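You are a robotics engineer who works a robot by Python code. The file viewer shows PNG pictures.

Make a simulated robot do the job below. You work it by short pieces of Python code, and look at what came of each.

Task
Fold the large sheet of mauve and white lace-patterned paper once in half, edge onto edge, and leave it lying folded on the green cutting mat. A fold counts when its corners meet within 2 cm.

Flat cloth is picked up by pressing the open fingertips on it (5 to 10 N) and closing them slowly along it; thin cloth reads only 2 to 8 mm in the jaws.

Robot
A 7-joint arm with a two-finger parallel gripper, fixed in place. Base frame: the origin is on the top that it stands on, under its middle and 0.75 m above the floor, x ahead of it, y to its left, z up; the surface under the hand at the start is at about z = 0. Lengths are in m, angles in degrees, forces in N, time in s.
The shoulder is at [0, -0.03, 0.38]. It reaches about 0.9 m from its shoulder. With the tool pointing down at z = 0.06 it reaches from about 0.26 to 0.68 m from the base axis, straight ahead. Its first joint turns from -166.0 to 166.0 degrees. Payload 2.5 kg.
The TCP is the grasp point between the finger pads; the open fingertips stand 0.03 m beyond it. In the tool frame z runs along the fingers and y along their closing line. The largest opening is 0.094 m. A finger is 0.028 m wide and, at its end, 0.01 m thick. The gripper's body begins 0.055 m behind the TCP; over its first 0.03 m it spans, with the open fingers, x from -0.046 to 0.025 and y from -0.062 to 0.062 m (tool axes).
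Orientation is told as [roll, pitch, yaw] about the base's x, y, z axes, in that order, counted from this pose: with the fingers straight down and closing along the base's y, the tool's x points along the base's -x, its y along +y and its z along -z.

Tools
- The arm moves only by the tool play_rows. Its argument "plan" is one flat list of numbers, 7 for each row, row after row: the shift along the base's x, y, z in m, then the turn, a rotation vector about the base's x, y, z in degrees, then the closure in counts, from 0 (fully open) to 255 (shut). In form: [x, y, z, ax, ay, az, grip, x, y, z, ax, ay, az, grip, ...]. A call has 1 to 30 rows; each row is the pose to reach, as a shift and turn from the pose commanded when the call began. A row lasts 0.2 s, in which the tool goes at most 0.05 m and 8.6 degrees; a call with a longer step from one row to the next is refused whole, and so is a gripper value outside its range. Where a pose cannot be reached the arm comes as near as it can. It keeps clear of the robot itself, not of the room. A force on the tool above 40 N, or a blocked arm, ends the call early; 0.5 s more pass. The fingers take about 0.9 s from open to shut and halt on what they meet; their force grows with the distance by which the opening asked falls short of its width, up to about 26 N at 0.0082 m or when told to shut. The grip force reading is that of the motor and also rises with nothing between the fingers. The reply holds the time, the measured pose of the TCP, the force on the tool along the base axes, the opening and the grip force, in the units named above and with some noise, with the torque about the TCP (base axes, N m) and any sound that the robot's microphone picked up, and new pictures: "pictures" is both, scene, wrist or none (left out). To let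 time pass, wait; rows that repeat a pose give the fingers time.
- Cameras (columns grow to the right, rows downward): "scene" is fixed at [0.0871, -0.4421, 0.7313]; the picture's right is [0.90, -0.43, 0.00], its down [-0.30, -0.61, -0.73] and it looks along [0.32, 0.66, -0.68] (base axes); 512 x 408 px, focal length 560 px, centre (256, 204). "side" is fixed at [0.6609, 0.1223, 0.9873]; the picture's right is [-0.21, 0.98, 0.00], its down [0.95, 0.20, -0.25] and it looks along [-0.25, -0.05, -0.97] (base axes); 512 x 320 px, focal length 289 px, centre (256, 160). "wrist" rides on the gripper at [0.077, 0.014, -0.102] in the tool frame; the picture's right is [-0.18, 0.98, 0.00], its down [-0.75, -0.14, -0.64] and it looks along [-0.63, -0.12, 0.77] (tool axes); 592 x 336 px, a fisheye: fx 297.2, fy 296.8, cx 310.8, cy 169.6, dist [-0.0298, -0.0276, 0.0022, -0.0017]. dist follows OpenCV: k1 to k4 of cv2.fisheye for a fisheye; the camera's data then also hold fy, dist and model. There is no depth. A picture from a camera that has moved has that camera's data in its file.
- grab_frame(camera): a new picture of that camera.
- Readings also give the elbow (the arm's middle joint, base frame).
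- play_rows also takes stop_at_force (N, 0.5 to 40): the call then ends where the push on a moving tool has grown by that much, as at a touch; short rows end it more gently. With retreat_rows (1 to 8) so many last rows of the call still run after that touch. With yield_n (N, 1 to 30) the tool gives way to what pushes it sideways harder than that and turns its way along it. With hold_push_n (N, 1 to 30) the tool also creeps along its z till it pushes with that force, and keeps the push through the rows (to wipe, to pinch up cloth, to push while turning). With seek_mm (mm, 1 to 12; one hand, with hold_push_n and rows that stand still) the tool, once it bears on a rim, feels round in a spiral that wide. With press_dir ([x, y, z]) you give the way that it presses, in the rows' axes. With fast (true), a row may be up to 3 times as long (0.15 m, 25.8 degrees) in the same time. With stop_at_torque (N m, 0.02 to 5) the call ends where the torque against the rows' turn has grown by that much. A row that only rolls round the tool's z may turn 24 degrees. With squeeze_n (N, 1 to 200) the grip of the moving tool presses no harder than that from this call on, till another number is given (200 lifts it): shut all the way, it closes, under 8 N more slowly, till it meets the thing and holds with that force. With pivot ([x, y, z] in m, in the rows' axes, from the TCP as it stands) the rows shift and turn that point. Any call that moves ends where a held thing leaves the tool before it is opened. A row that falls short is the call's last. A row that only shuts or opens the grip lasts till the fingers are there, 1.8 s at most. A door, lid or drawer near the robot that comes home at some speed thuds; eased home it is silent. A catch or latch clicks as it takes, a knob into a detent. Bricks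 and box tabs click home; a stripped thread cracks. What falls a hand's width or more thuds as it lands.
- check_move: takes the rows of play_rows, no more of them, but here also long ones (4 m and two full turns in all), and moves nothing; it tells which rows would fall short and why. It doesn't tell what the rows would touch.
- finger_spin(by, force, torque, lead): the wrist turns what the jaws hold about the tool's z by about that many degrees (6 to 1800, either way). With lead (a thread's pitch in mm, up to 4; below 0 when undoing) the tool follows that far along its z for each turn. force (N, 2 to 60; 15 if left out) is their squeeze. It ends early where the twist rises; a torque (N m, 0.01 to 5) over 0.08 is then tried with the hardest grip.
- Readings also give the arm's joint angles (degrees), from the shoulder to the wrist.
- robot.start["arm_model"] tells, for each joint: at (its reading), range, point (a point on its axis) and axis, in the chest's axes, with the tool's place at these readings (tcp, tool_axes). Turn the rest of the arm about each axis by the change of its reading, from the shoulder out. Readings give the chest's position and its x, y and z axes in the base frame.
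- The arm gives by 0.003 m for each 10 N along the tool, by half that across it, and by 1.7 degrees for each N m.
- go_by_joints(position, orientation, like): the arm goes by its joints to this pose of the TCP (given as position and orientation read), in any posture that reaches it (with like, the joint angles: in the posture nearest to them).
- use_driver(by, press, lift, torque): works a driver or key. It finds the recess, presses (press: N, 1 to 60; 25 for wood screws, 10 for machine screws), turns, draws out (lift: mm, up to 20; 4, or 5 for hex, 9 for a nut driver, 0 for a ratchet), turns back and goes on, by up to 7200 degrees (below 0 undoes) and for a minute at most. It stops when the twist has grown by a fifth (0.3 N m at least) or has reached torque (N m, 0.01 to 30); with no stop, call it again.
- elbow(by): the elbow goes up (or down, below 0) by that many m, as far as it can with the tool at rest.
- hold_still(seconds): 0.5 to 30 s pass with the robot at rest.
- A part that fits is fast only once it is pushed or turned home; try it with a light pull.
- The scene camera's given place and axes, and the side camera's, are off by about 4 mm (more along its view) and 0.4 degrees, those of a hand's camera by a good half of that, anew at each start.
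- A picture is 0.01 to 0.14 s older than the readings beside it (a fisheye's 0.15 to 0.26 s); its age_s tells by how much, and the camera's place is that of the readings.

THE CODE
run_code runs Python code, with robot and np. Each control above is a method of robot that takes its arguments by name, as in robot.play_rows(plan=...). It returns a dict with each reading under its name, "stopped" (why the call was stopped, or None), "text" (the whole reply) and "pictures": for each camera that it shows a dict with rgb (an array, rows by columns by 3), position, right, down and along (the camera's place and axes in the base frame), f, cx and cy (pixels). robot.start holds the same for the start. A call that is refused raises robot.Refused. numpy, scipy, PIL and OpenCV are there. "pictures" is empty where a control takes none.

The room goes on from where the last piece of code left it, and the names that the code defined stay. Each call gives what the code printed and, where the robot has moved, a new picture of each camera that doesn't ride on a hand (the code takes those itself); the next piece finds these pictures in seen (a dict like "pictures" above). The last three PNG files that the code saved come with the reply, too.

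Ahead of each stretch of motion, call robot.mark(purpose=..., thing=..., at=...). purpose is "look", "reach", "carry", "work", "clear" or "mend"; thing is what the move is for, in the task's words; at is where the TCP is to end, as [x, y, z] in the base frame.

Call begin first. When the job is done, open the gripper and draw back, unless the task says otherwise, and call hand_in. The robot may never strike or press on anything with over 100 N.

Request:
begin()

```text
The code runs in /workdir/runs/start0.
clock: 0.0
position: [0.4623, -0.062, 0.204]
orientation: [0.0, 0.0, -0.1]
contact_force: [0.1, 0.0, -0.3]
wrist_torque: [0.05, 0.01, 0.02]
finger_gap: 0.094
gripper_force: 0.1
joint angles: [4.1, 36.3, 0.3, 108.7, -0.3, 35.0, -3.5]
elbow: [0.2451, -0.0466, 0.6509]
chest position: [0.0007, 0.0003, 0.3806]
chest axes: [[1.0, 0.0, 0.0], [0.0, 1.0, 0.0], [0.0, 0.0, 1.0]]
at 0 s; pictures: scene, side
```

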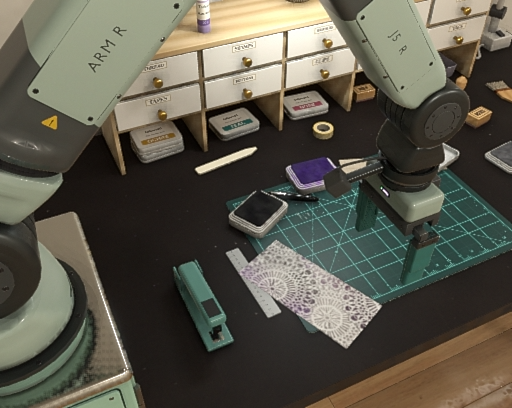

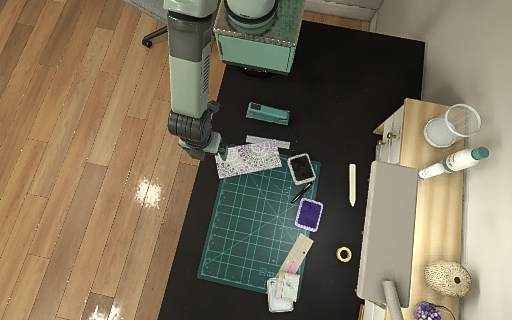

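```python
from PIL import Image
import cv2, json
print(robot.start.keys())
print({k:v for k,v in robot.start.items() if k not in ('pictures','text')})
P={}
for c in ['scene','side','wrist']:
    r=robot.grab_frame(camera=c)
    print(type(r), r.keys())
    p=r['pictures'][c] if 'pictures' in r else r
    P[c]=p
    print({k:v for k,v in p.items() if k!='rgb'})
def save(img,name,box=None,s=3):
    im=Image.fromarray(np.asarray(img).astype(np.uint8))
    if box: im=im.crop(box)
    im=im.resize((int(im.width*s),int(im.height*s)),Image.BICUBIC)
    im.save(name)
save(P['scene']['rgb'],'a.png',(160,170,420,370),4)
save(P['side']['rgb'],'b.png',(170,90,370,320),5)
save(P['wrist']['rgb'],'c.png',None,2)
```

```text
dict_keys(['stopped', 'text', 'clock', 'position', 'orientation', 'contact_force', 'wrist_torque', 'finger_gap', 'gripper_force', 'joint angles', 'elbow', 'chest position', 'chest axes', 'pictures', 'arm_model'])
{'stopped': None, 'clock': 0.0, 'position': [0.4623, -0.062, 0.204], 'orientation': [0.0, 0.0, -0.1], 'contact_force': [0.1, 0.0, -0.3], 'wrist_torque': [0.05, 0.01, 0.02], 'finger_gap': 0.094, 'gripper_force': 0.1, 'joint angles': [4.1, 36.3, 0.3, 108.7, -0.3, 35.0, -3.5], 'elbow': [0.2451, -0.0466, 0.6509], 'chest position': [0.0007, 0.0003, 0.3806], 'chest axes': [[1.0, 0.0, 0.0], [0.0, 1.0, 0.0], [0.0, 0.0, 1.0]], 'arm_model': {'at': [4.1, 36.26, 0.34, 108.72, -0.35, 35.02, -3.54], 'range': [[-164.0, 164.0], [-84.0, 118.0], [-147.0, 147.0], [2.0, 147.0], [-164.0, 164.0], [-115.0, 115.0], [-172.0, 172.0]], 'point': [[0.0, -0.03, -0.11], [0.0, -0.03, 0.0], [0.0647, -0.0346, 0.0885], [0.2457, -0.0474, 0.2728], [0.3356, -0.0532, 0.2092], [0.4619, -0.061, 0.0286], [0.4619, -0.061, -0.0414]], 'axis': [[0.0, 0.0, -1.0], [0.0715, 0.9974, 0.0], [0.59, -0.0423,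 0.8063], [0.0667, 0.9978, 0.0035], [0.5727, -0.0354, -0.819], [0.0617, 0.9981, 0.0], [0.0, 0.0, -1.0]], 'slides': [False, False, False, False, False, False, False], 'tcp': [0.4619, -0.061, -0.1764], 'tool_axes': [[-1.0, 0.0, 0.0], [0.0, 1.0, 0.0], [0.0, 0.0, -1.0]]}}
<class 'dict'> dict_keys(['stopped', 'text', 'taken', 'pictures'])
{'position': array([ 0.0871, -0.4421,  0.7313]), 'right': array([ 0.9013, -0.4332,  0.    ]), 'down': array([-0.2951, -0.6141, -0.732 ]), 'along': array([ 0.3171,  0.6597, -0.6813]), 'f': 560.5, 'cx': 256.0, 'cy': 204.0, 'age_s': 0.101}
<class 'dict'> dict_keys(['stopped', 'text', 'taken', 'pictures'])
{'position': array([0.6609, 0.1223, 0.9873]), 'right': array([-0.207 ,  0.9783,  0.    ]), 'down': array([ 0.947 ,  0.2004, -0.2511]), 'along': array([-0.2456, -0.052 , -0.968 ]), 'f': 289.0, 'cx': 256.0, 'cy': 160.0, 'age_s': 0.115}
<class 'dict'> dict_keys(['stopped', 'text', 'taken', 'pictures'])
{'position': array([ 0.3855, -0.0468,  0.3057]), 'right': array([ 1.837e-01,  9.830e-01, -1.000e-04]), 'down': array([ 0.7535, -0.1408,  0.6422]), 'along': array([ 0.6312, -0.1181, -0.7666]), 'f': 297.2, 'cx': 310.8, 'cy': 169.6, 'fy': 296.8, 'dist': array([-0.0298, -0.0276,  0.0022, -0.0017]), 'model': 'fisheye', 'age_s': 0.175}
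at 0 s; pictures: a.png, b.png, c.png
```

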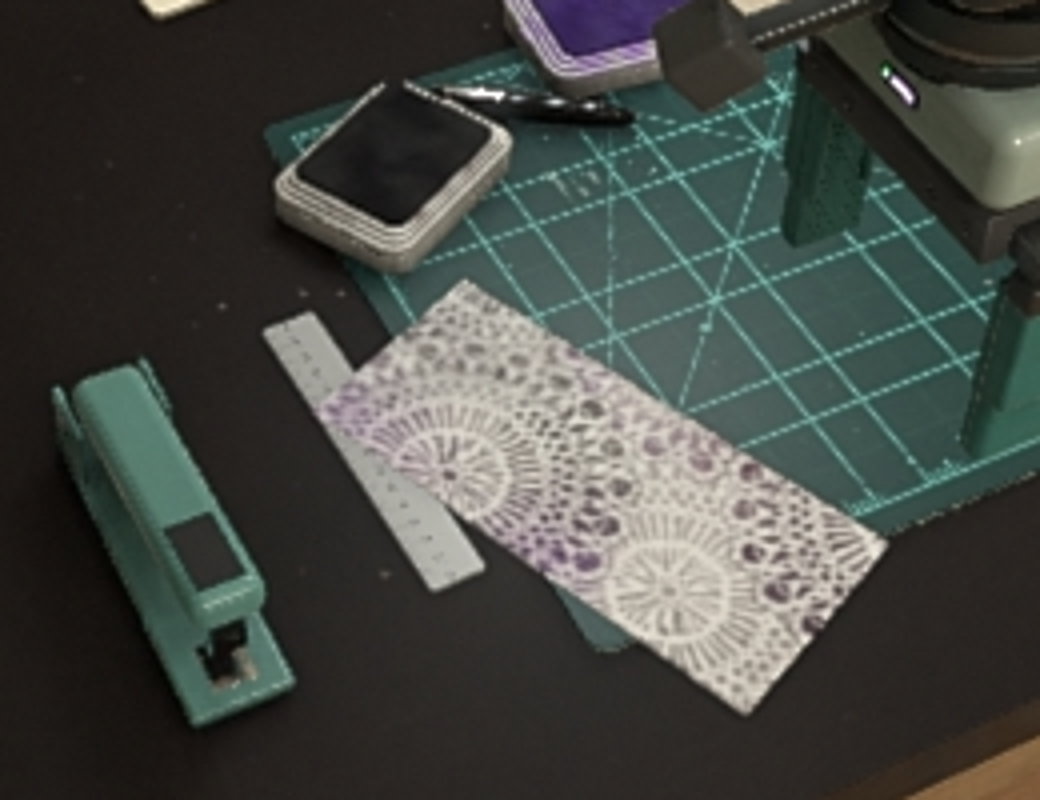

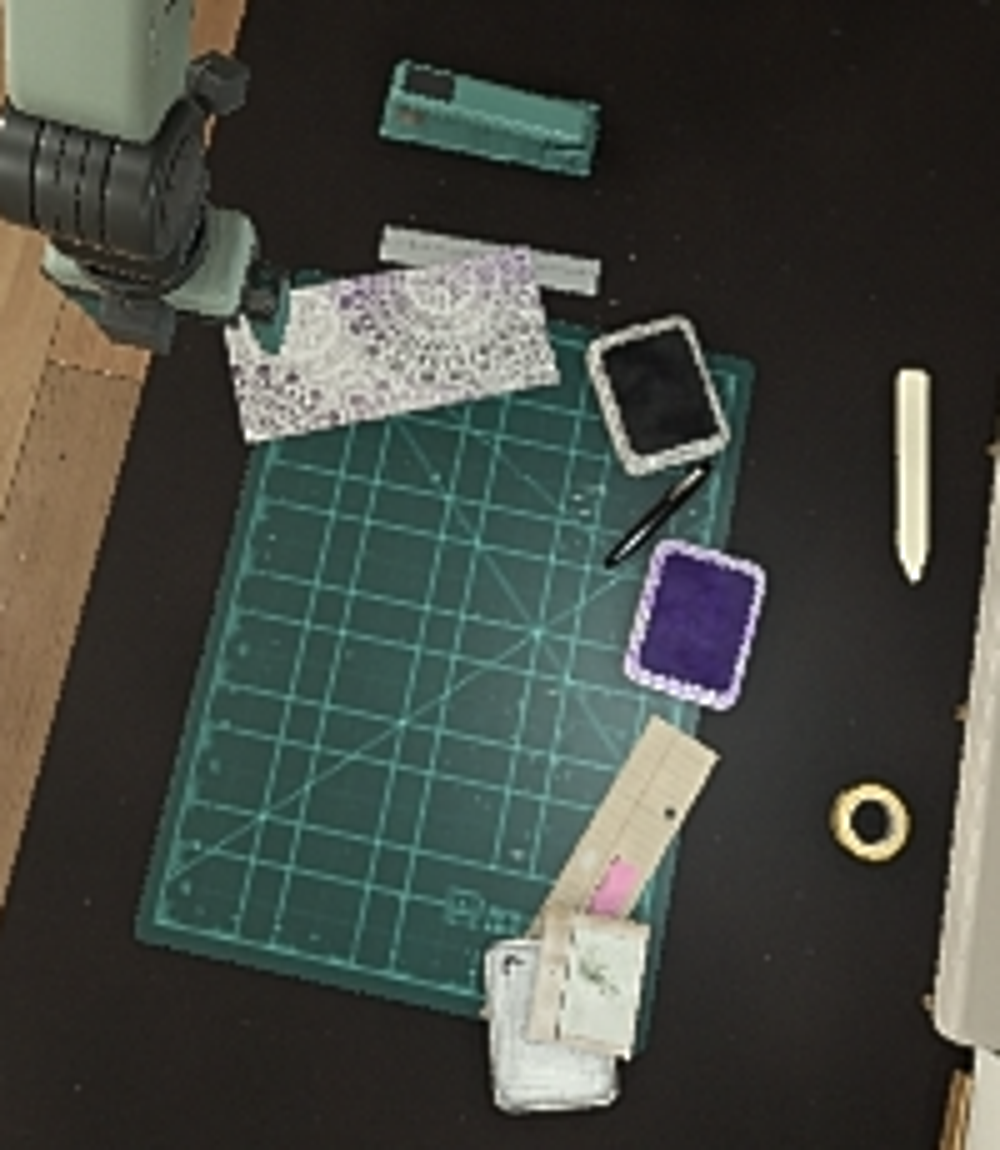

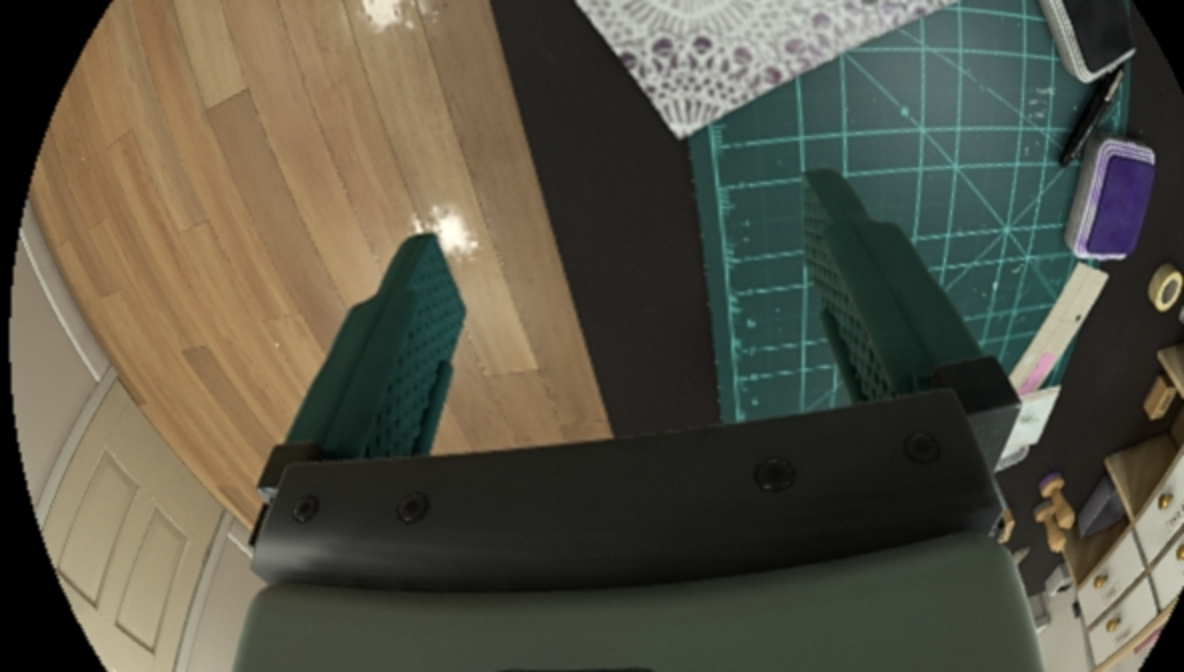

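```python
def ray(p,u,v):
    if p.get('model')=='fisheye':
        K=np.array([[p['f'],0,p['cx']],[0,p['fy'],p['cy']],[0,0,1.]])
        x,y=cv2.fisheye.undistortPoints(np.array([[[u,v]]],float),K,np.array(p['dist'],float))[0,0]
    else:
        x,y=(u-p['cx'])/p['f'],(v-p['cy'])/p['f']
    d=np.array(p['along'])+x*np.array(p['right'])+y*np.array(p['down'])
    return np.array(p['position'],float),d/np.linalg.norm(d)
def onz(p,u,v,z=0):
    o,d=ray(p,u,v); return o+d*(z-o[2])/d[2]
def tri(*obs):
    A=np.zeros((3,3));b=np.zeros(3);R=[]
    for p,u,v in obs:
        o,d=ray(p,u,v);M=np.eye(3)-np.outer(d,d);A+=M;b+=M@o;R.append((o,M))
    x=np.linalg.solve(A,b)
    return x,[float(np.linalg.norm(M@(x-o))) for o,M in R]
def proj(p,X):
    X=np.atleast_2d(X)-np.array(p['position'])
    c=np.stack([X@np.array(p['right']),X@np.array(p['down']),X@np.array(p['along'])],1)
    if p.get('model')=='fisheye':
        r=np.hypot(c[:,0],c[:,1]);th=np.arctan2(r,c[:,2]);k=p['dist']
        td=th*(1+k[0]*th**2+k[1]*th**4+k[2]*th**6+k[3]*th**8)
        return np.stack([p['cx']+p['f']*td*c[:,0]/r,p['cy']+p['fy']*td*c[:,1]/r],1)
    return np.stack([p['cx']+p['f']*c[:,0]/c[:,2],p['cy']+p['f']*c[:,1]/c[:,2]],1)
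np.set_printoptions(precision=4,suppress=True,linewidth=150)
sc=lambda u,v:(P['scene'],160+u/4,170+v/4)
sd=lambda u,v:(P['side'],170+u/5,90+v/5)
wr=lambda u,v:(P['wrist'],u/2,v/2)
print('A',tri(sc(465,279),sd(559,382)))
print('B',tri(sc(887,544),sd(248,442)),tri(sc(887,544),sd(248,442),wr(681,138)))
print('D',tri(sc(315,408),sd(527,247)))
print('matc',tri(sc(263,130),sd(755,360)))
print('ruler',tri(sc(262,328),sd(601,262)),tri(sc(432,592),sd(385,226)),tri(sc(485,571),sd(380,261)))
print('star',tri(sc(770,146),sd(538,632),wr(1006,230)))
for n,q in dict(A=sc(465,279),B=sc(887,544),C=sc(746,715),D=sc(315,408),mat1=sc(263,130),mat2=sc(600,655),te1=sc(850,800),te2=sc(1040,700)).items(): print(n,onz(*q,0))
for n,q in dict(A=sd(559,382),B=sd(248,442),D=sd(527,247),mat1=sd(755,360),mat3=sd(135,938),mat4=sd(645,1045),te=sd(140,370),te2=sd(0,915)).items(): print(n,onz(*q,0))
def ortho(p,x0,x1,y0,y1,z=0,res=0.0005):
    # image: up=+x, left=+y
    xs=np.arange(x1,x0,-res);ys=np.arange(y1,y0,-res)
    X,Y=np.meshgrid(xs,ys,indexing='ij')
    uv=proj(p,np.stack([X.ravel(),Y.ravel(),np.full(X.size,z)],1)).astype(np.float32)-0.5
    im=cv2.remap(np.asarray(p['rgb']).astype(np.uint8),uv[:,0].reshape(X.shape),uv[:,1].reshape(X.shape),cv2.INTER_CUBIC)
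    im=np.ascontiguousarray(im)
    for x in np.arange(np.ceil(x0*20)/20,x1,0.05):
        r=int(round((x1-x)/res));cv2.line(im,(0,r),(12,r),(255,255,0),1);cv2.putText(im,'%.2f'%x,(14,r+4),0,0.4,(255,255,0),1)
        for y in np.arange(np.ceil(y0*20)/20,y1,0.05):
            c=int(round((y1-y)/res));cv2.drawMarker(im,(c,r),(255,60,60),cv2.MARKER_CROSS,7,1)
    for y in np.arange(np.ceil(y0*20)/20,y1,0.05):
        c=int(round((y1-y)/res));cv2.putText(im,'%.2f'%y,(c-15,12),0,0.4,(255,255,0),1)
    return im
Image.fromarray(ortho(P['scene'],0.2,0.7,-0.15,0.4)).save('a.png')
Image.fromarray(ortho(P['side'],0.2,0.9,-0.15,0.45,res=0.0007)).save('b.png')
```

```text
A (array([0.4164, 0.1618, 0.0054]), [0.0009134557039136775, 0.000913455703913686])
B (array([ 0.5021, -0.04  ,  0.005 ]), [0.00022021079044048103, 0.00022021079044044675]) (array([ 0.5021, -0.0386,  0.0042]), [0.0012891498233580483, 0.0014103492673685693, 0.0024648915993522812])
D (array([0.3246, 0.121 , 0.0078]), [0.0010228089045181727, 0.0010228089045181904])
matc (array([0.3736, 0.2923, 0.0049]), [0.00242295785211179, 0.0024229578521118037])
ruler (array([0.3236, 0.1749, 0.0045]), [0.0010059814999288238, 0.00100598149992878]) (array([0.3287, 0.0184, 0.0045]), [0.0005959406899614048, 0.0005959406899613351]) (array([0.3536, 0.0205, 0.0006]), [0.0001814846542582124, 0.00018148465425814932])
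star (array([0.5877, 0.1802, 0.0027]), [0.0022702794721716477, 0.0007490258389933677, 0.0016166690972142365])
A [0.4194 0.1655 0.    ]
B [ 0.5051 -0.0374  0.    ]
C [ 0.4118 -0.0798  0.    ]
D [0.3279 0.1263 0.    ]
mat1 [0.3769 0.295  0.    ]
mat2 [ 0.3756 -0.0331  0.    ]
te1 [ 0.4267 -0.1263  0.    ]
te2 [ 0.5152 -0.1223  0.    ]
A [0.4144 0.1626 0.    ]
B [ 0.5011 -0.0407  0.    ]
D [0.3211 0.1217 0.    ]
mat1 [0.3701 0.2948 0.    ]
mat3 [ 0.8288 -0.0347  0.    ]
mat4 [0.8233 0.2945 0.    ]
te [ 0.4668 -0.1273  0.    ]
te2 [ 0.8334 -0.1229  0.    ]
at 0 s; pictures: a.png, b.png
```

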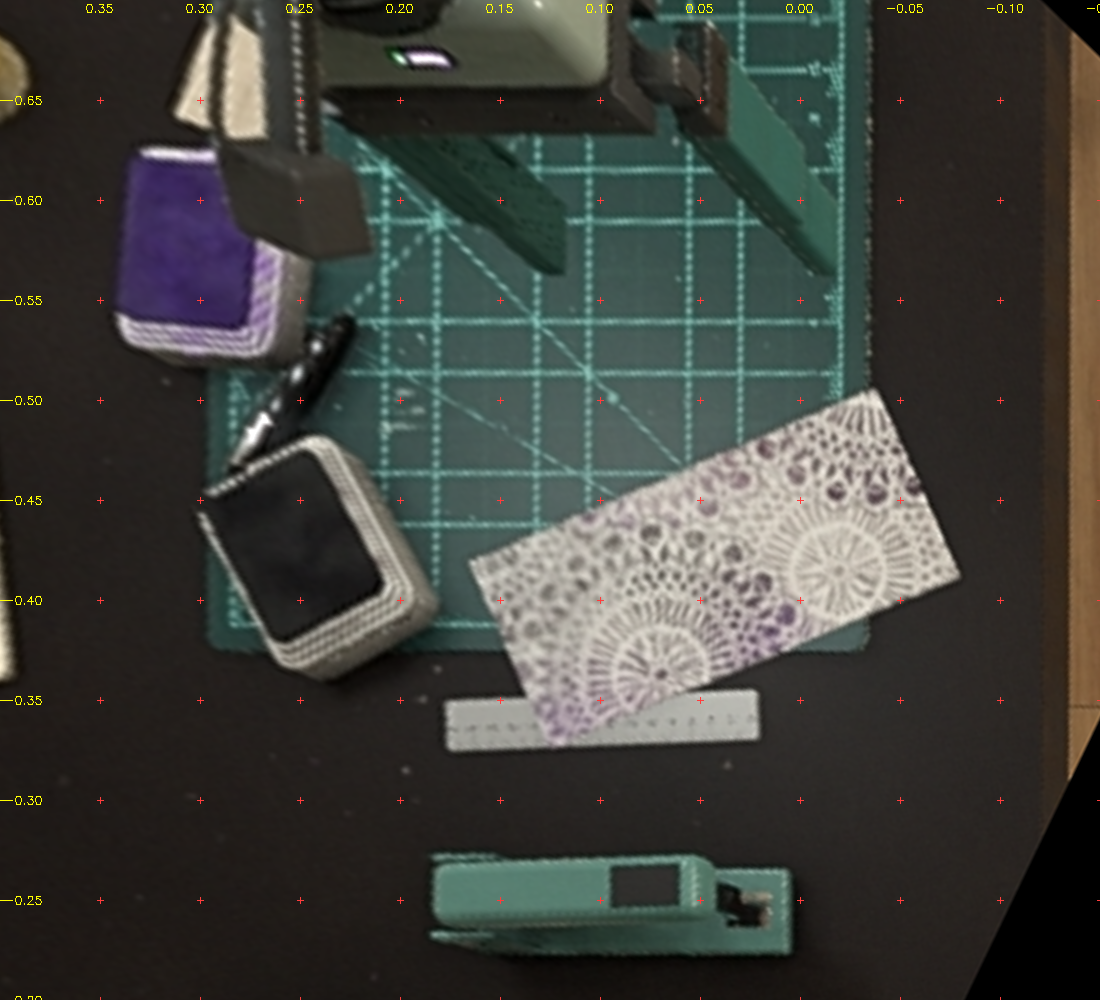

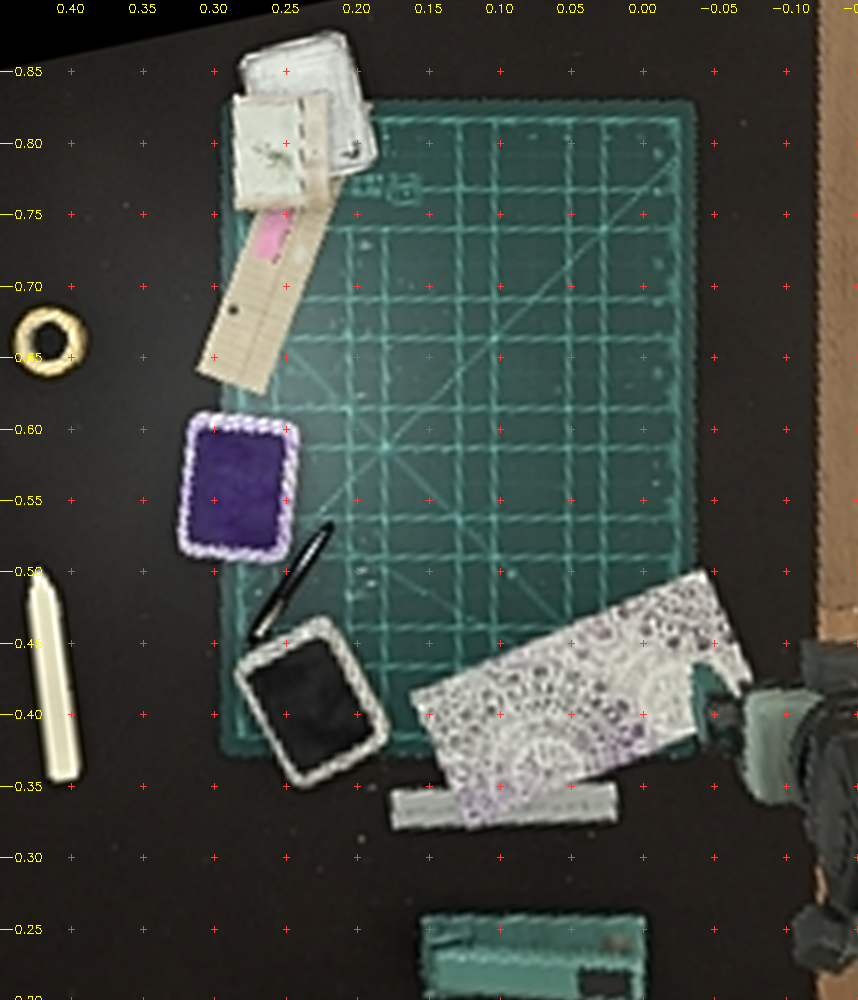

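```python
def avg(c,n=8):
    fr=[robot.grab_frame(camera=c)['pictures'][c] for _ in range(n)]
    p=dict(fr[-1]);p['rgb']=np.mean([f['rgb'].astype(float) for f in fr],0)
    return p
for c in P: P[c]=avg(c,12)
def gam(a,g=0.7): return 255*(np.asarray(a)/255.)**g
save(gam(P['scene']['rgb']),'a.png',(220,230,390,356),7)
save(gam(P['wrist']['rgb']),'b.png',(270,0,500,100),5)
save(gam(P['scene']['rgb']),'c.png',None,2)
print(robot.grab_frame(camera='scene')['text'])
```

```text
taken
at 0 s; pictures: a.png, b.png, c.png
```

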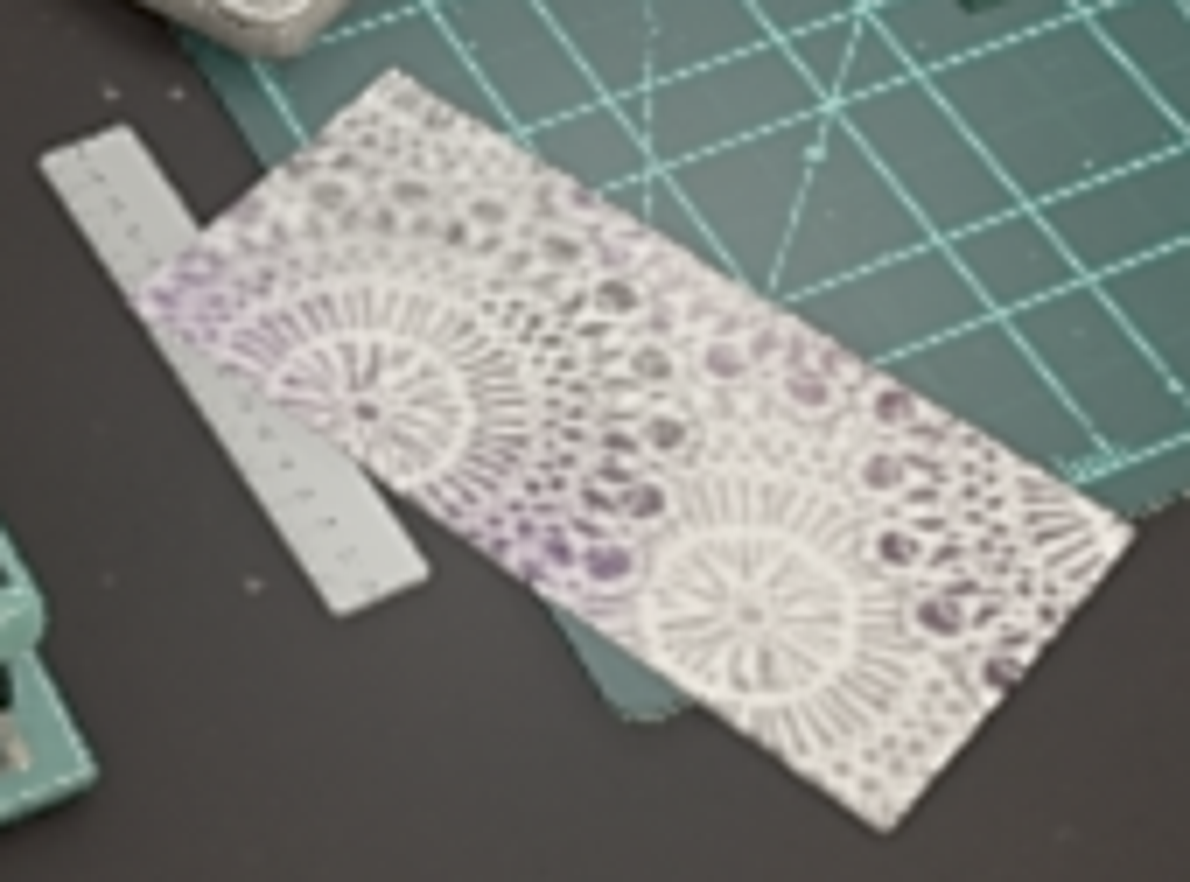

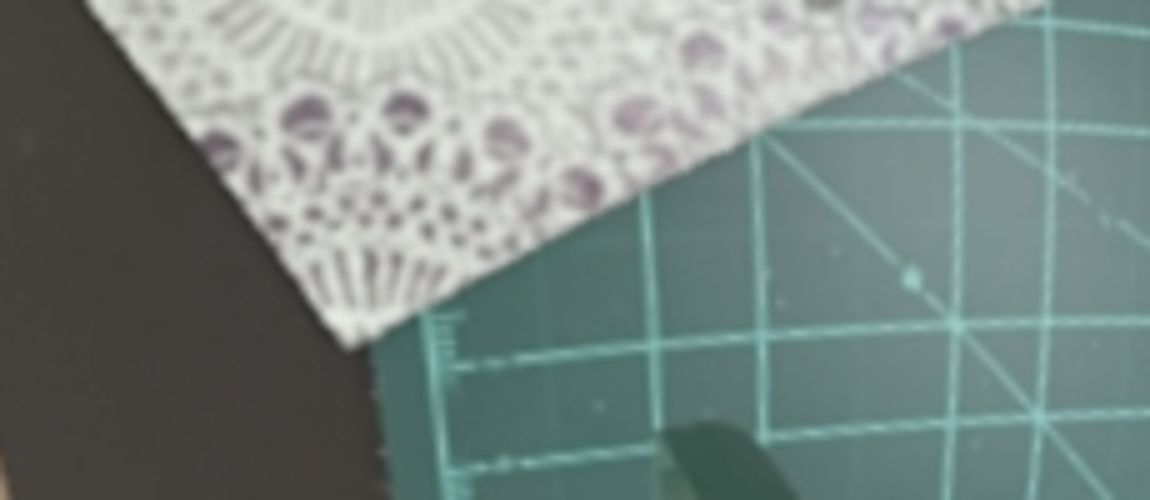

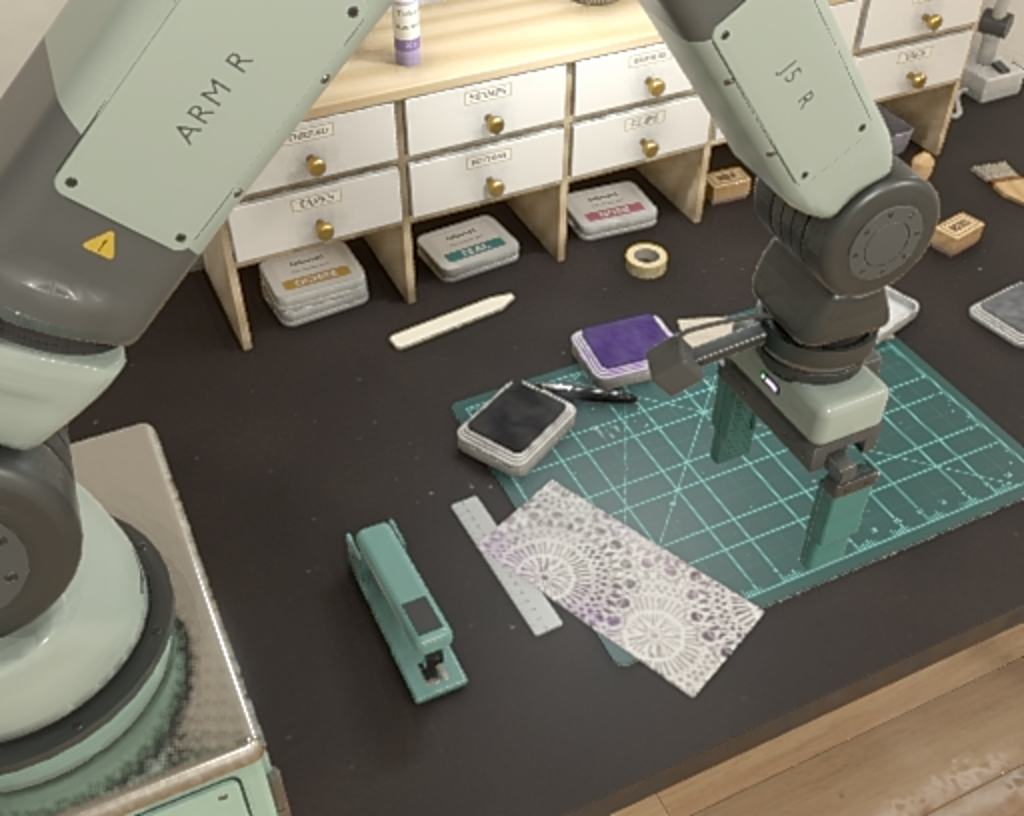

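```python
from scipy.ndimage import map_coordinates
def trace(p,a,b,n=60,w=3.0):
    g=np.asarray(p['rgb'],float)[...,0]
    a=np.array(a,float);b=np.array(b,float);t=(b-a)/np.linalg.norm(b-a);nn=np.array([-t[1],t[0]])
    out=[]
    ss=np.arange(-w,w+1e-6,0.05)
    for f in np.linspace(0.02,0.98,n):
        prof=0
        for dl in np.linspace(-1.5,1.5,7):
            q=a+(b-a)*f+dl*t+ss[:,None]*nn
            prof=prof+map_coordinates(g,[q[:,1]-.5,q[:,0]-.5],order=3,prefilter=False)/7
        d=np.abs(np.gradient(prof));i=np.argmax(d)
        out.append((f,ss[i],d[i]))
    return np.array(out)
S=lambda u,v:(220+u/7,230+v/7)
cA,cB,cC,cD=S(393,65),S(1138,531),S(886,836),S(131,298)
try:
    import matplotlib; matplotlib.use('Agg'); import matplotlib.pyplot as plt
    fig,ax=plt.subplots(4,1,figsize=(9,9))
    for k,(n,a,b) in enumerate([('DC',cD,cC),('CB',cC,cB),('BA',cB,cA),('AD',cA,cD)]):
        o=trace(P['scene'],a,b);ax[k].plot(o[:,0],o[:,1],'.-');ax[k].set_title(n);ax[k].grid();ax[k].set_ylim(-2,2)
    plt.tight_layout();plt.savefig('a.png')
except Exception as e:
    print(e)
    for k,(n,a,b) in enumerate([('DC',cD,cC),('CB',cC,cB),('BA',cB,cA),('AD',cA,cD)]):
        o=trace(P['scene'],a,b,30);print(n,np.round(o[:,1],2))
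for c in (cA,cB,cC,cD): print(onz(P['scene'],*c,0.004))
```

```text
No module named 'matplotlib'
DC [ 1.3   3.   -0.5  -0.6  -1.45 -2.75 -2.7  -0.8  -0.7  -0.2   0.35 -0.    0.3   0.25  0.4   0.45  0.5  -0.05 -0.1  -0.2  -0.3  -0.4  -0.5  -0.45
 -0.4  -0.7  -0.3  -0.55 -0.35 -0.35]
CB [-0.2  -0.2  -0.25 -0.2  -0.25 -0.25 -0.2  -0.1  -0.05  0.05 -0.   -0.1  -0.    0.1   0.1   0.35  0.25  0.05 -0.05  0.05  0.2   0.05 -0.1   0.05
  0.15  0.15  0.05 -0.   -0.05 -0.15]
BA [-0.2  -0.    0.05  0.05 -0.2   0.05  0.15 -0.15 -0.25 -0.1  -0.45 -0.35 -0.   -0.05 -0.35 -0.2  -0.65 -0.55 -0.3  -0.25 -0.4  -0.3  -0.2  -0.35
 -0.55 -0.4  -0.35 -0.6  -0.6  -0.3 ]
AD [-0.25 -0.15 -0.15 -0.25 -0.3  -0.1  -0.05 -0.15 -0.25 -2.15 -0.25 -0.15 -0.    0.05  0.05  0.05  0.05  0.05  0.05  0.1   0.15  0.15  0.15 -0.
 -0.05 -2.45  0.45  0.5   0.5  -1.85]
[0.418  0.1633 0.004 ]
[ 0.5042 -0.0399  0.004 ]
[ 0.4095 -0.0828  0.004 ]
[0.326 0.122 0.004]
at 0 s; pictures: none, as the robot has not moved
```

```python
from scipy.spatial.transform import Rotation as Rot
def Rori(o): return Rot.from_euler('xyz',o,degrees=True)
state={'r':robot.start}
def cur():
    r=state['r'];return np.array(r['position'],float),Rori(r['orientation'])
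def show(r):
    print({k:r[k] for k in ('clock','position','orientation','contact_force','wrist_torque','finger_gap','gripper_force','stopped') if k in r})
def rows_from(poses,p0=None,R0=None):
    if p0 is None: p0,R0=cur()
    plan=[]
    for p,R,g in poses:
        plan+=list(np.array(p)-p0)+list((R*R0.inv()).as_rotvec(degrees=True))+[float(g)]
    return [float(x) for x in plan]
def play(poses,p0=None,R0=None,**kw):
    r=robot.play_rows(plan=rows_from(poses,p0,R0),**kw);state['r']=r;show(r);return r
def ease(t): return t*t*(3-2*t)
def line(p1,R1,g1,n,g0=None,p0=None,R0=None,e=ease):
    if p0 is None: p0,R0=cur()
    if g0 is None: g0=g1
    rv=(R1*R0.inv()).as_rotvec()
    return [(p0+(np.array(p1)-p0)*e(t),Rot.from_rotvec(rv*e(t))*R0,g0+(g1-g0)*t) for t in np.arange(1,n+1)/n]
cn=np.array([[0.417,0.1625],[0.503,-0.040],[0.4085,-0.0825],[0.324,0.122]])
ctr=cn.mean(0);ax=(cn[0]+cn[3]-cn[1]-cn[2]);ax/=np.linalg.norm(ax);yaw=np.degrees(np.arctan2(-ax[0],ax[1]));print(ctr,yaw)
robot.mark(purpose='reach',thing='lace-patterned paper',at=[float(ctr[0]),float(ctr[1]),0.034])
r=play(line([ctr[0],ctr[1],0.055],Rori([0,0,yaw]),0,8))
W=avg('wrist',8)
save(gam(W['rgb']),'a.png',None,2)
Image.fromarray(ortho(W,0.3,0.56,-0.13,0.21,z=0.004,res=0.0003)).save('b.png')
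```

```text
[0.4131 0.0405] 22.729732079944693
{'clock': 2.1, 'position': [0.4114, 0.0422, 0.0555], 'orientation': [0.1, 0.3, 23.0], 'contact_force': [1.2, 0.4, -0.9], 'wrist_torque': [0.01, -0.01, -0.01], 'finger_gap': 0.094, 'gripper_force': 0.0, 'stopped': None}
at 2 s; pictures: scene, side, a.png, b.png
```

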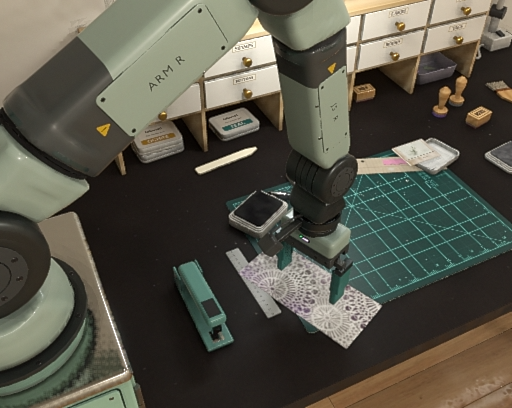

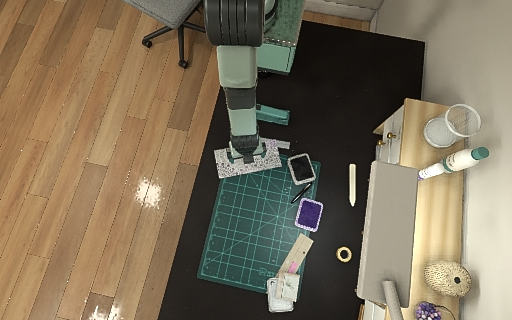

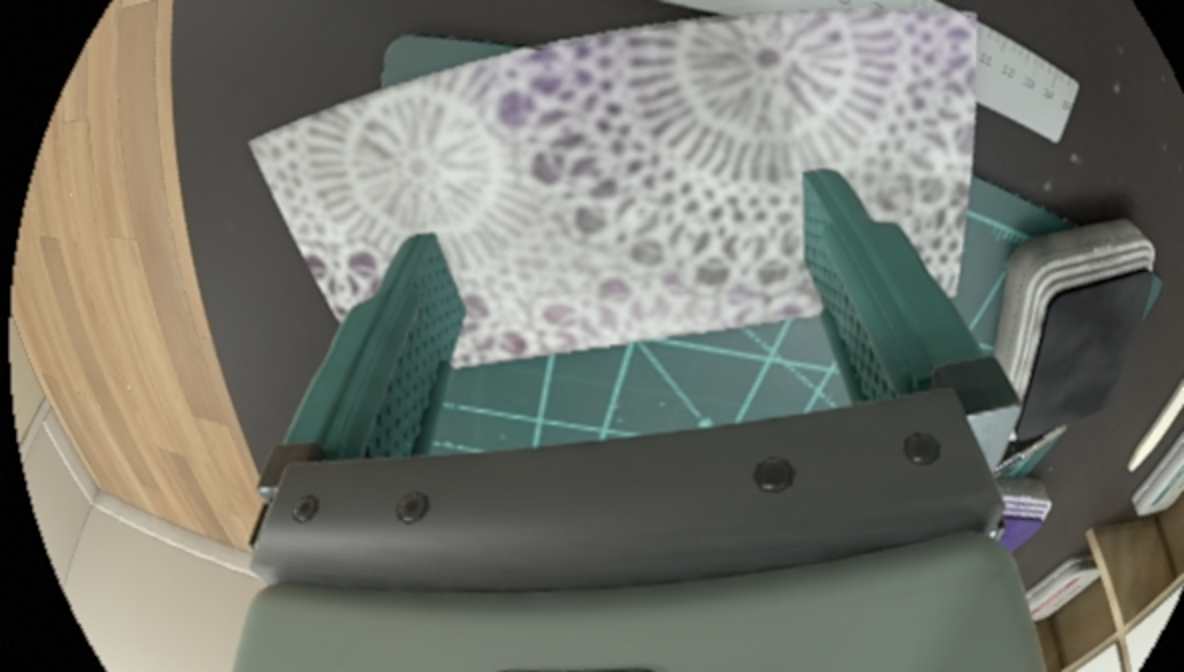

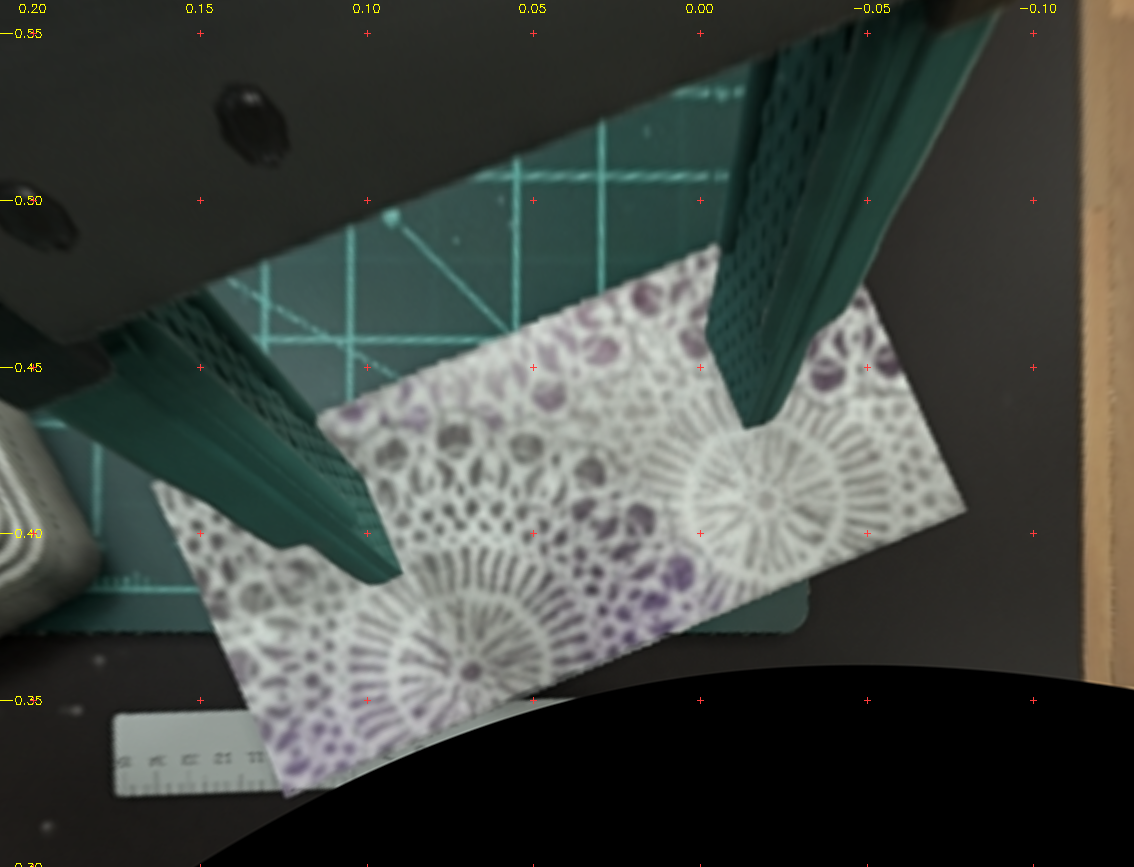

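```python
def trace3(p,a,b,z=0.004,n=30,w=0.004,f0=0.02,f1=0.98):
    g=np.asarray(p['rgb'],float)[...,0]
    a=np.array(a,float);b=np.array(b,float);t=(b-a)/np.linalg.norm(b-a);nn=np.array([-t[1],t[0]])
    ss=np.arange(-w,w+1e-9,0.00005);out=[]
    for f in np.linspace(f0,f1,n):
        prof=0
        for dl in np.linspace(-.0015,.0015,9):
            q=a+(b-a)*f+dl*t+ss[:,None]*nn
            uv=proj(p,np.c_[q,np.full(len(q),z)])
            prof=prof+map_coordinates(g,[uv[:,1]-.5,uv[:,0]-.5],order=3,prefilter=False)/9
        d=np.abs(np.gradient(prof));i=np.argmax(d);out.append(ss[i]*1000)
    return np.array(out)
A_,B_,C_,D_=[0.415,0.1645],[0.501,-0.039],[0.407,-0.0795],[0.321,0.124]
print('AD',np.round(trace3(W,A_,D_),1))
print('CB',np.round(trace3(W,C_,B_,f1=0.68,n=20),1))
print('CD',np.round(trace3(W,C_,D_,n=40),1))
print('AB',np.round(trace3(W,A_,B_,f0=.3,f1=.8),1))
save(gam(W['rgb']),'a.png',(400,0,560,160),6)
save(gam(W['rgb']),'b.png',(110,0,330,180),5)
```

```text
AD [-0.2 -0.3 -0.2 -0.1  0.3  0.1  0.   0.2  0.2  4.  -0.   0.2  0.1  0.1 -0.1 -0.   0.  -0.1 -0.  -0.  -0.1 -0.1  4.   3.8  3.5 -0.1 -0.1 -0.3 -0.5
 -0.7]
CB [-0.3 -0.2 -0.   0.1  0.2  0.3  0.4  0.5  0.5  0.5  0.6  0.7  0.7  0.8  0.9  0.9  1.   1.2  1.   0.9]
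CD [ 0.3  0.3  0.2  0.3  0.2  0.1  0.2  0.1  0.1  0.  -0.1  0.1 -0.   0.1  0.1  0.1  0.4  0.1  0.3  0.2  0.1  0.2  0.  -1.7  0.1  2.2 -1.7  3.5  3.1
  2.9  2.6  2.4  2.3  2.2  2.3  2.4  2.6  2.8  3.1  3.6]
AB [-0.4 -0.2 -0.5 -0.6  0.1 -0.3 -0.1 -0.3 -0.3 -0.5 -0.6  0.3  0.  -0.4 -0.1 -0.1  0.3 -0.2  0.2 -0.1  0.1 -0.2  0.1  0.1  0.1 -0.2 -0.2  0.2  0.1
  0.4]
at 2 s; pictures: a.png, b.png
```

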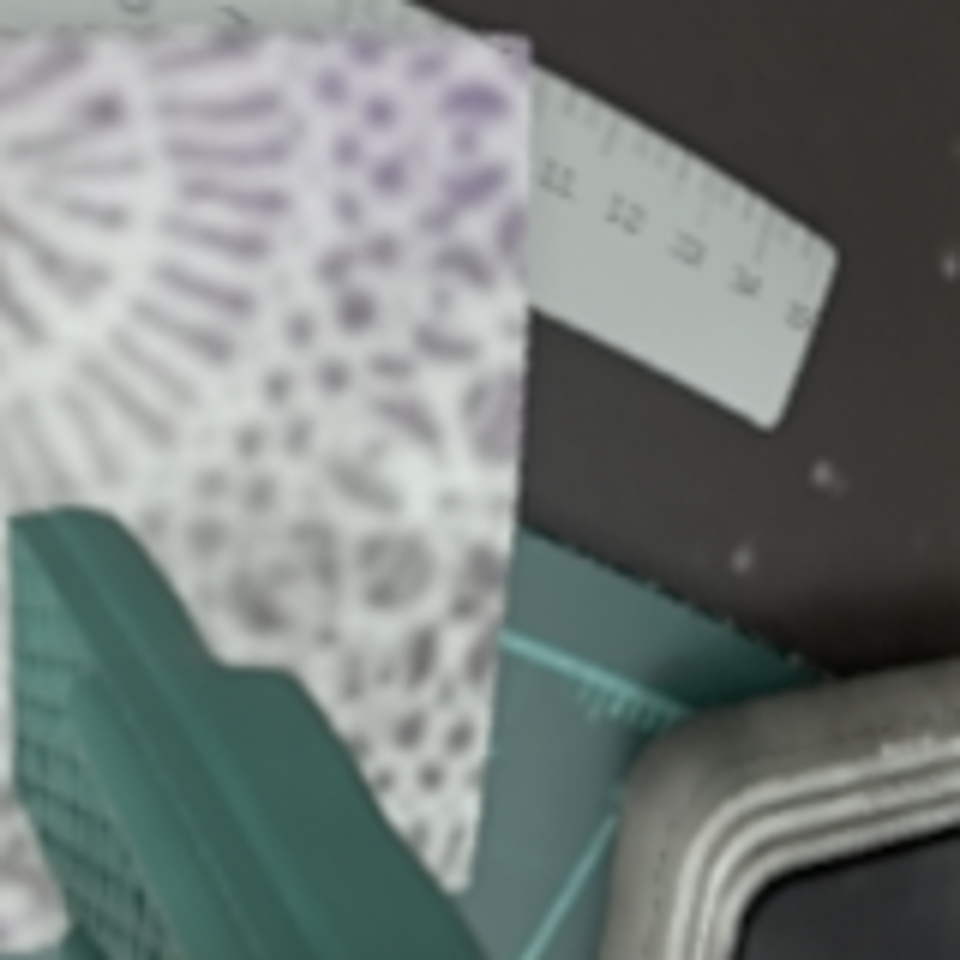

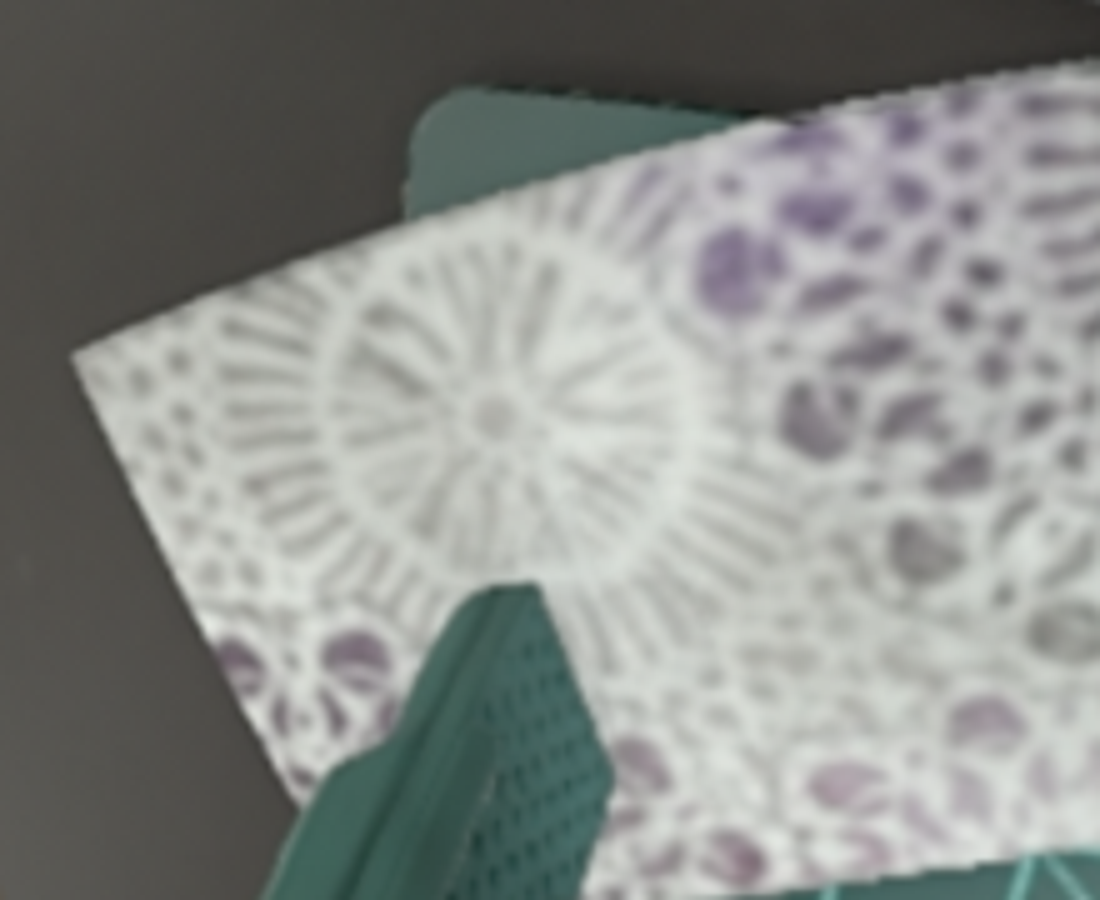

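```python
R0m=np.diag([-1.,1,-1])
def toolR(r): return Rori(r['orientation']).as_matrix()@R0m
def totool(X,r): return (np.array(X)-np.array(r['position']))@toolR(r)
def ontool(p,u,v,r,zt=0.03):
    o,d=ray(p,u,v);o=totool(o,r);d=d@toolR(r);return o+d*(zt-o[2])/d[2]
r=state['r']
im=gam(W['rgb']).astype(np.uint8)
big=cv2.resize(im,None,fx=6,fy=6,interpolation=cv2.INTER_CUBIC)
for sy in (-1,1):
    for sx in (-1,1):
        for yy in (0.047,0.057):
            X=np.array(r['position'])+toolR(r)@np.array([sx*0.014,sy*yy,0.03]);uv=proj(W,X)[0]*6
            cv2.drawMarker(big,(int(uv[0]),int(uv[1])),(255,0,0),cv2.MARKER_CROSS,12,1)
Image.fromarray(np.hstack([big[450:1050,1100:1550],big[450:1050,2300:2750]])).save('a.png')
for n,(u,v) in dict(A=(400+465/6,890/6),D=(400+532/6,36/6),C=(110+70/5,356/5)).items():
    X=onz(W,u,v,0.004);print(n,X,totool(X,r))
for n,(u,v) in dict(L1=(110+540/5,583/5),L2=(110+616/5,775/5),R1=(400+8/6,517/6)).items(): print(n,ontool(W,u,v,r))
```

```text
A [0.4152 0.1646 0.004 ] [-0.0516  0.1111  0.0514]
D [0.3201 0.1247 0.004 ] [0.0515 0.1115 0.052 ]
C [ 0.4071 -0.0801  0.004 ] [ 0.0515 -0.111   0.0516]
L1 [ 0.0133 -0.0486  0.03  ]
L2 [-0.0127 -0.0488  0.03  ]
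R1 [0.0133 0.0469 0.03  ]
at 2 s; pictures: a.png
```

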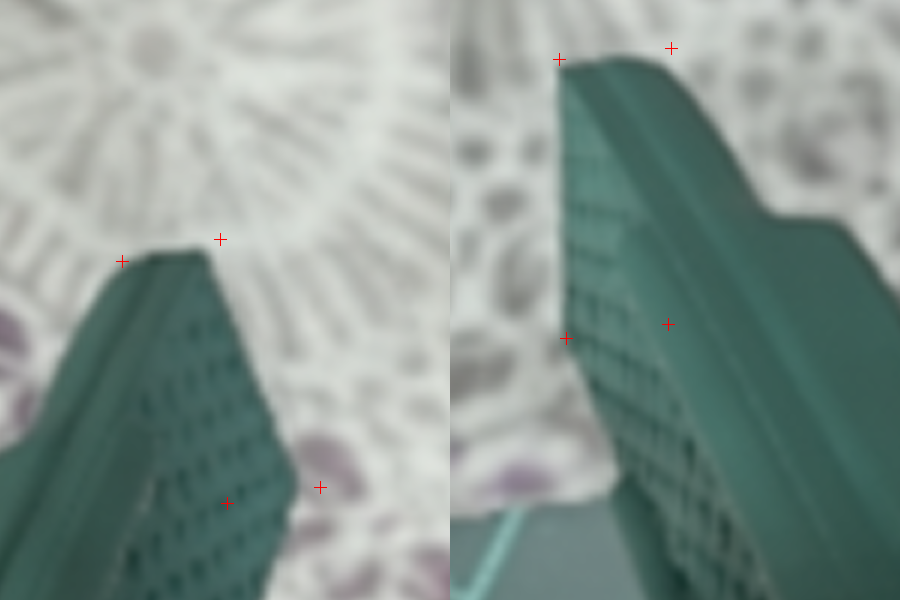

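```python
p0,R0=cur()
ty=toolR(state['r'])[:,1]
tgt=p0+0.001*ty;tgt[2]=0.028
robot.mark(purpose='reach',thing='lace-patterned paper',at=[float(tgt[0]),float(tgt[1]),0.033])
Rt=Rori([0,0,23.0])
poses=[(np.r_[tgt[:2],z],Rt,0) for z in (0.048,0.042,0.038,0.0355,0.0335,0.0315,0.030,0.0285,0.027)]
r=play(poses,stop_at_force=4)
print(r['text'])
W=avg('wrist',6)
save(gam(W['rgb']),'a.png',None,2)
```

```text
{'clock': 3.9, 'position': [0.4118, 0.0428, 0.035], 'orientation': [-0.3, -0.2, 23.0], 'contact_force': [-0.8, 0.0, -0.4], 'wrist_torque': [0.0, 0.03, 0.0], 'finger_gap': 0.094, 'gripper_force': 0.1, 'stopped': "stopped in row 6: the force on the tool changed by as much as was asked; the commanded pose now lies on the row's line, as far along as the tool got"}
clock: 3.9
position: [0.4118, 0.0428, 0.035]
orientation: [-0.3, -0.2, 23.0]
contact_force: [-0.8, 0.0, -0.4]
wrist_torque: [0.0, 0.03, 0.0]
finger_gap: 0.094
gripper_force: 0.1
joint angles: [-9.1, 56.3, 1.2, 113.8, -7.3, 9.8, -6.0]
elbow: [0.3207, 0.0205, 0.5532]
joints allow a turn about the tool's z of: [250.0, -220.0]
chest position: [0.0007, 0.0003, 0.3806]
chest axes: [[1.0, 0.0, 0.0], [0.0, 1.0, 0.0], [0.0, 0.0, 1.0]]
stopped in row 6: the force on the tool changed by as much as was asked; the commanded pose now lies on the row's line, as far along as the tool got
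at 4 s; pictures: scene, side, a.png
```

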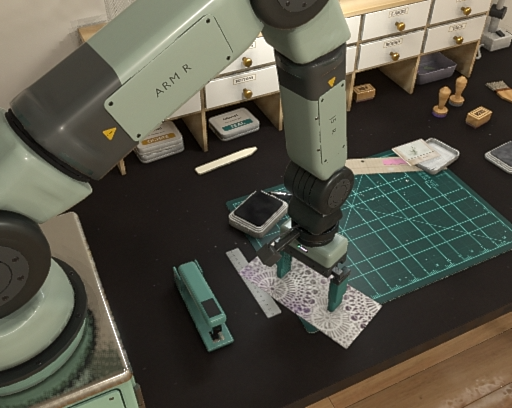

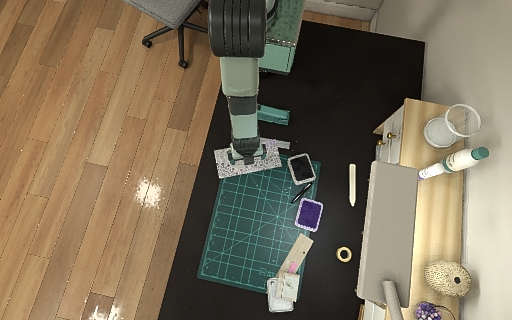

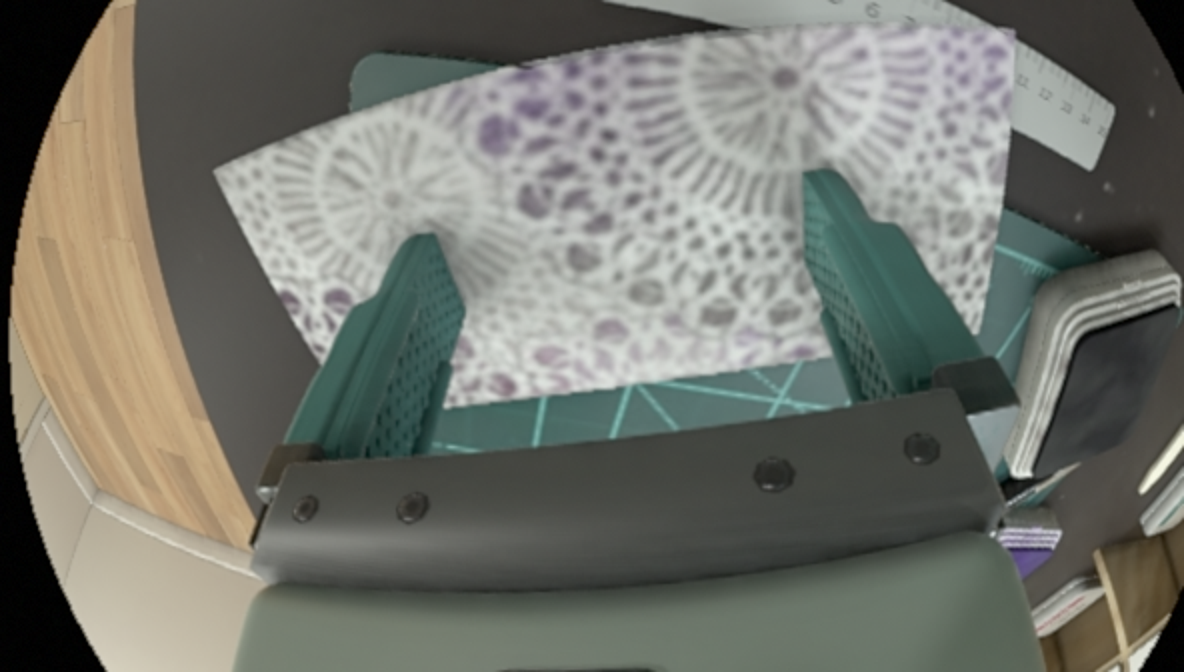

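```python
r=state['r']
for n,(u,v) in dict(A=(978/2,335/2),D=(1016/2,30/2),C=(213/2,171/2)).items():
    X=onz(W,u,v,0.004);print(n,X,totool(X,r))
p0,R0=cur()
robot.mark(purpose='work',thing='lace-patterned paper',at=[float(p0[0]),float(p0[1]),0.033])
r=robot.play_rows(plan=[0,0,0,0,0,0,0]*5,hold_push_n=7);state['r']=r;show(r)
print(np.array(r['wrist_torque'])@toolR(r))
```

```text
A [0.4167 0.1656 0.004 ] [-0.0524  0.1113  0.0306]
D [0.3222 0.1256 0.004 ] [0.0503 0.1114 0.0302]
C [ 0.4081 -0.0779  0.004 ] [ 0.0507 -0.1095  0.0314]
{'clock': 5.0, 'position': [0.4122, 0.0433, 0.0348], 'orientation': [0.0, -0.1, 23.1], 'contact_force': [-0.9, -1.7, 8.9], 'wrist_torque': [-0.03, 0.09, 0.04], 'finger_gap': 0.0938, 'gripper_force': 0.1, 'stopped': None}
[-0.0078  0.0946 -0.04  ]
at 5 s; pictures: scene, side
```

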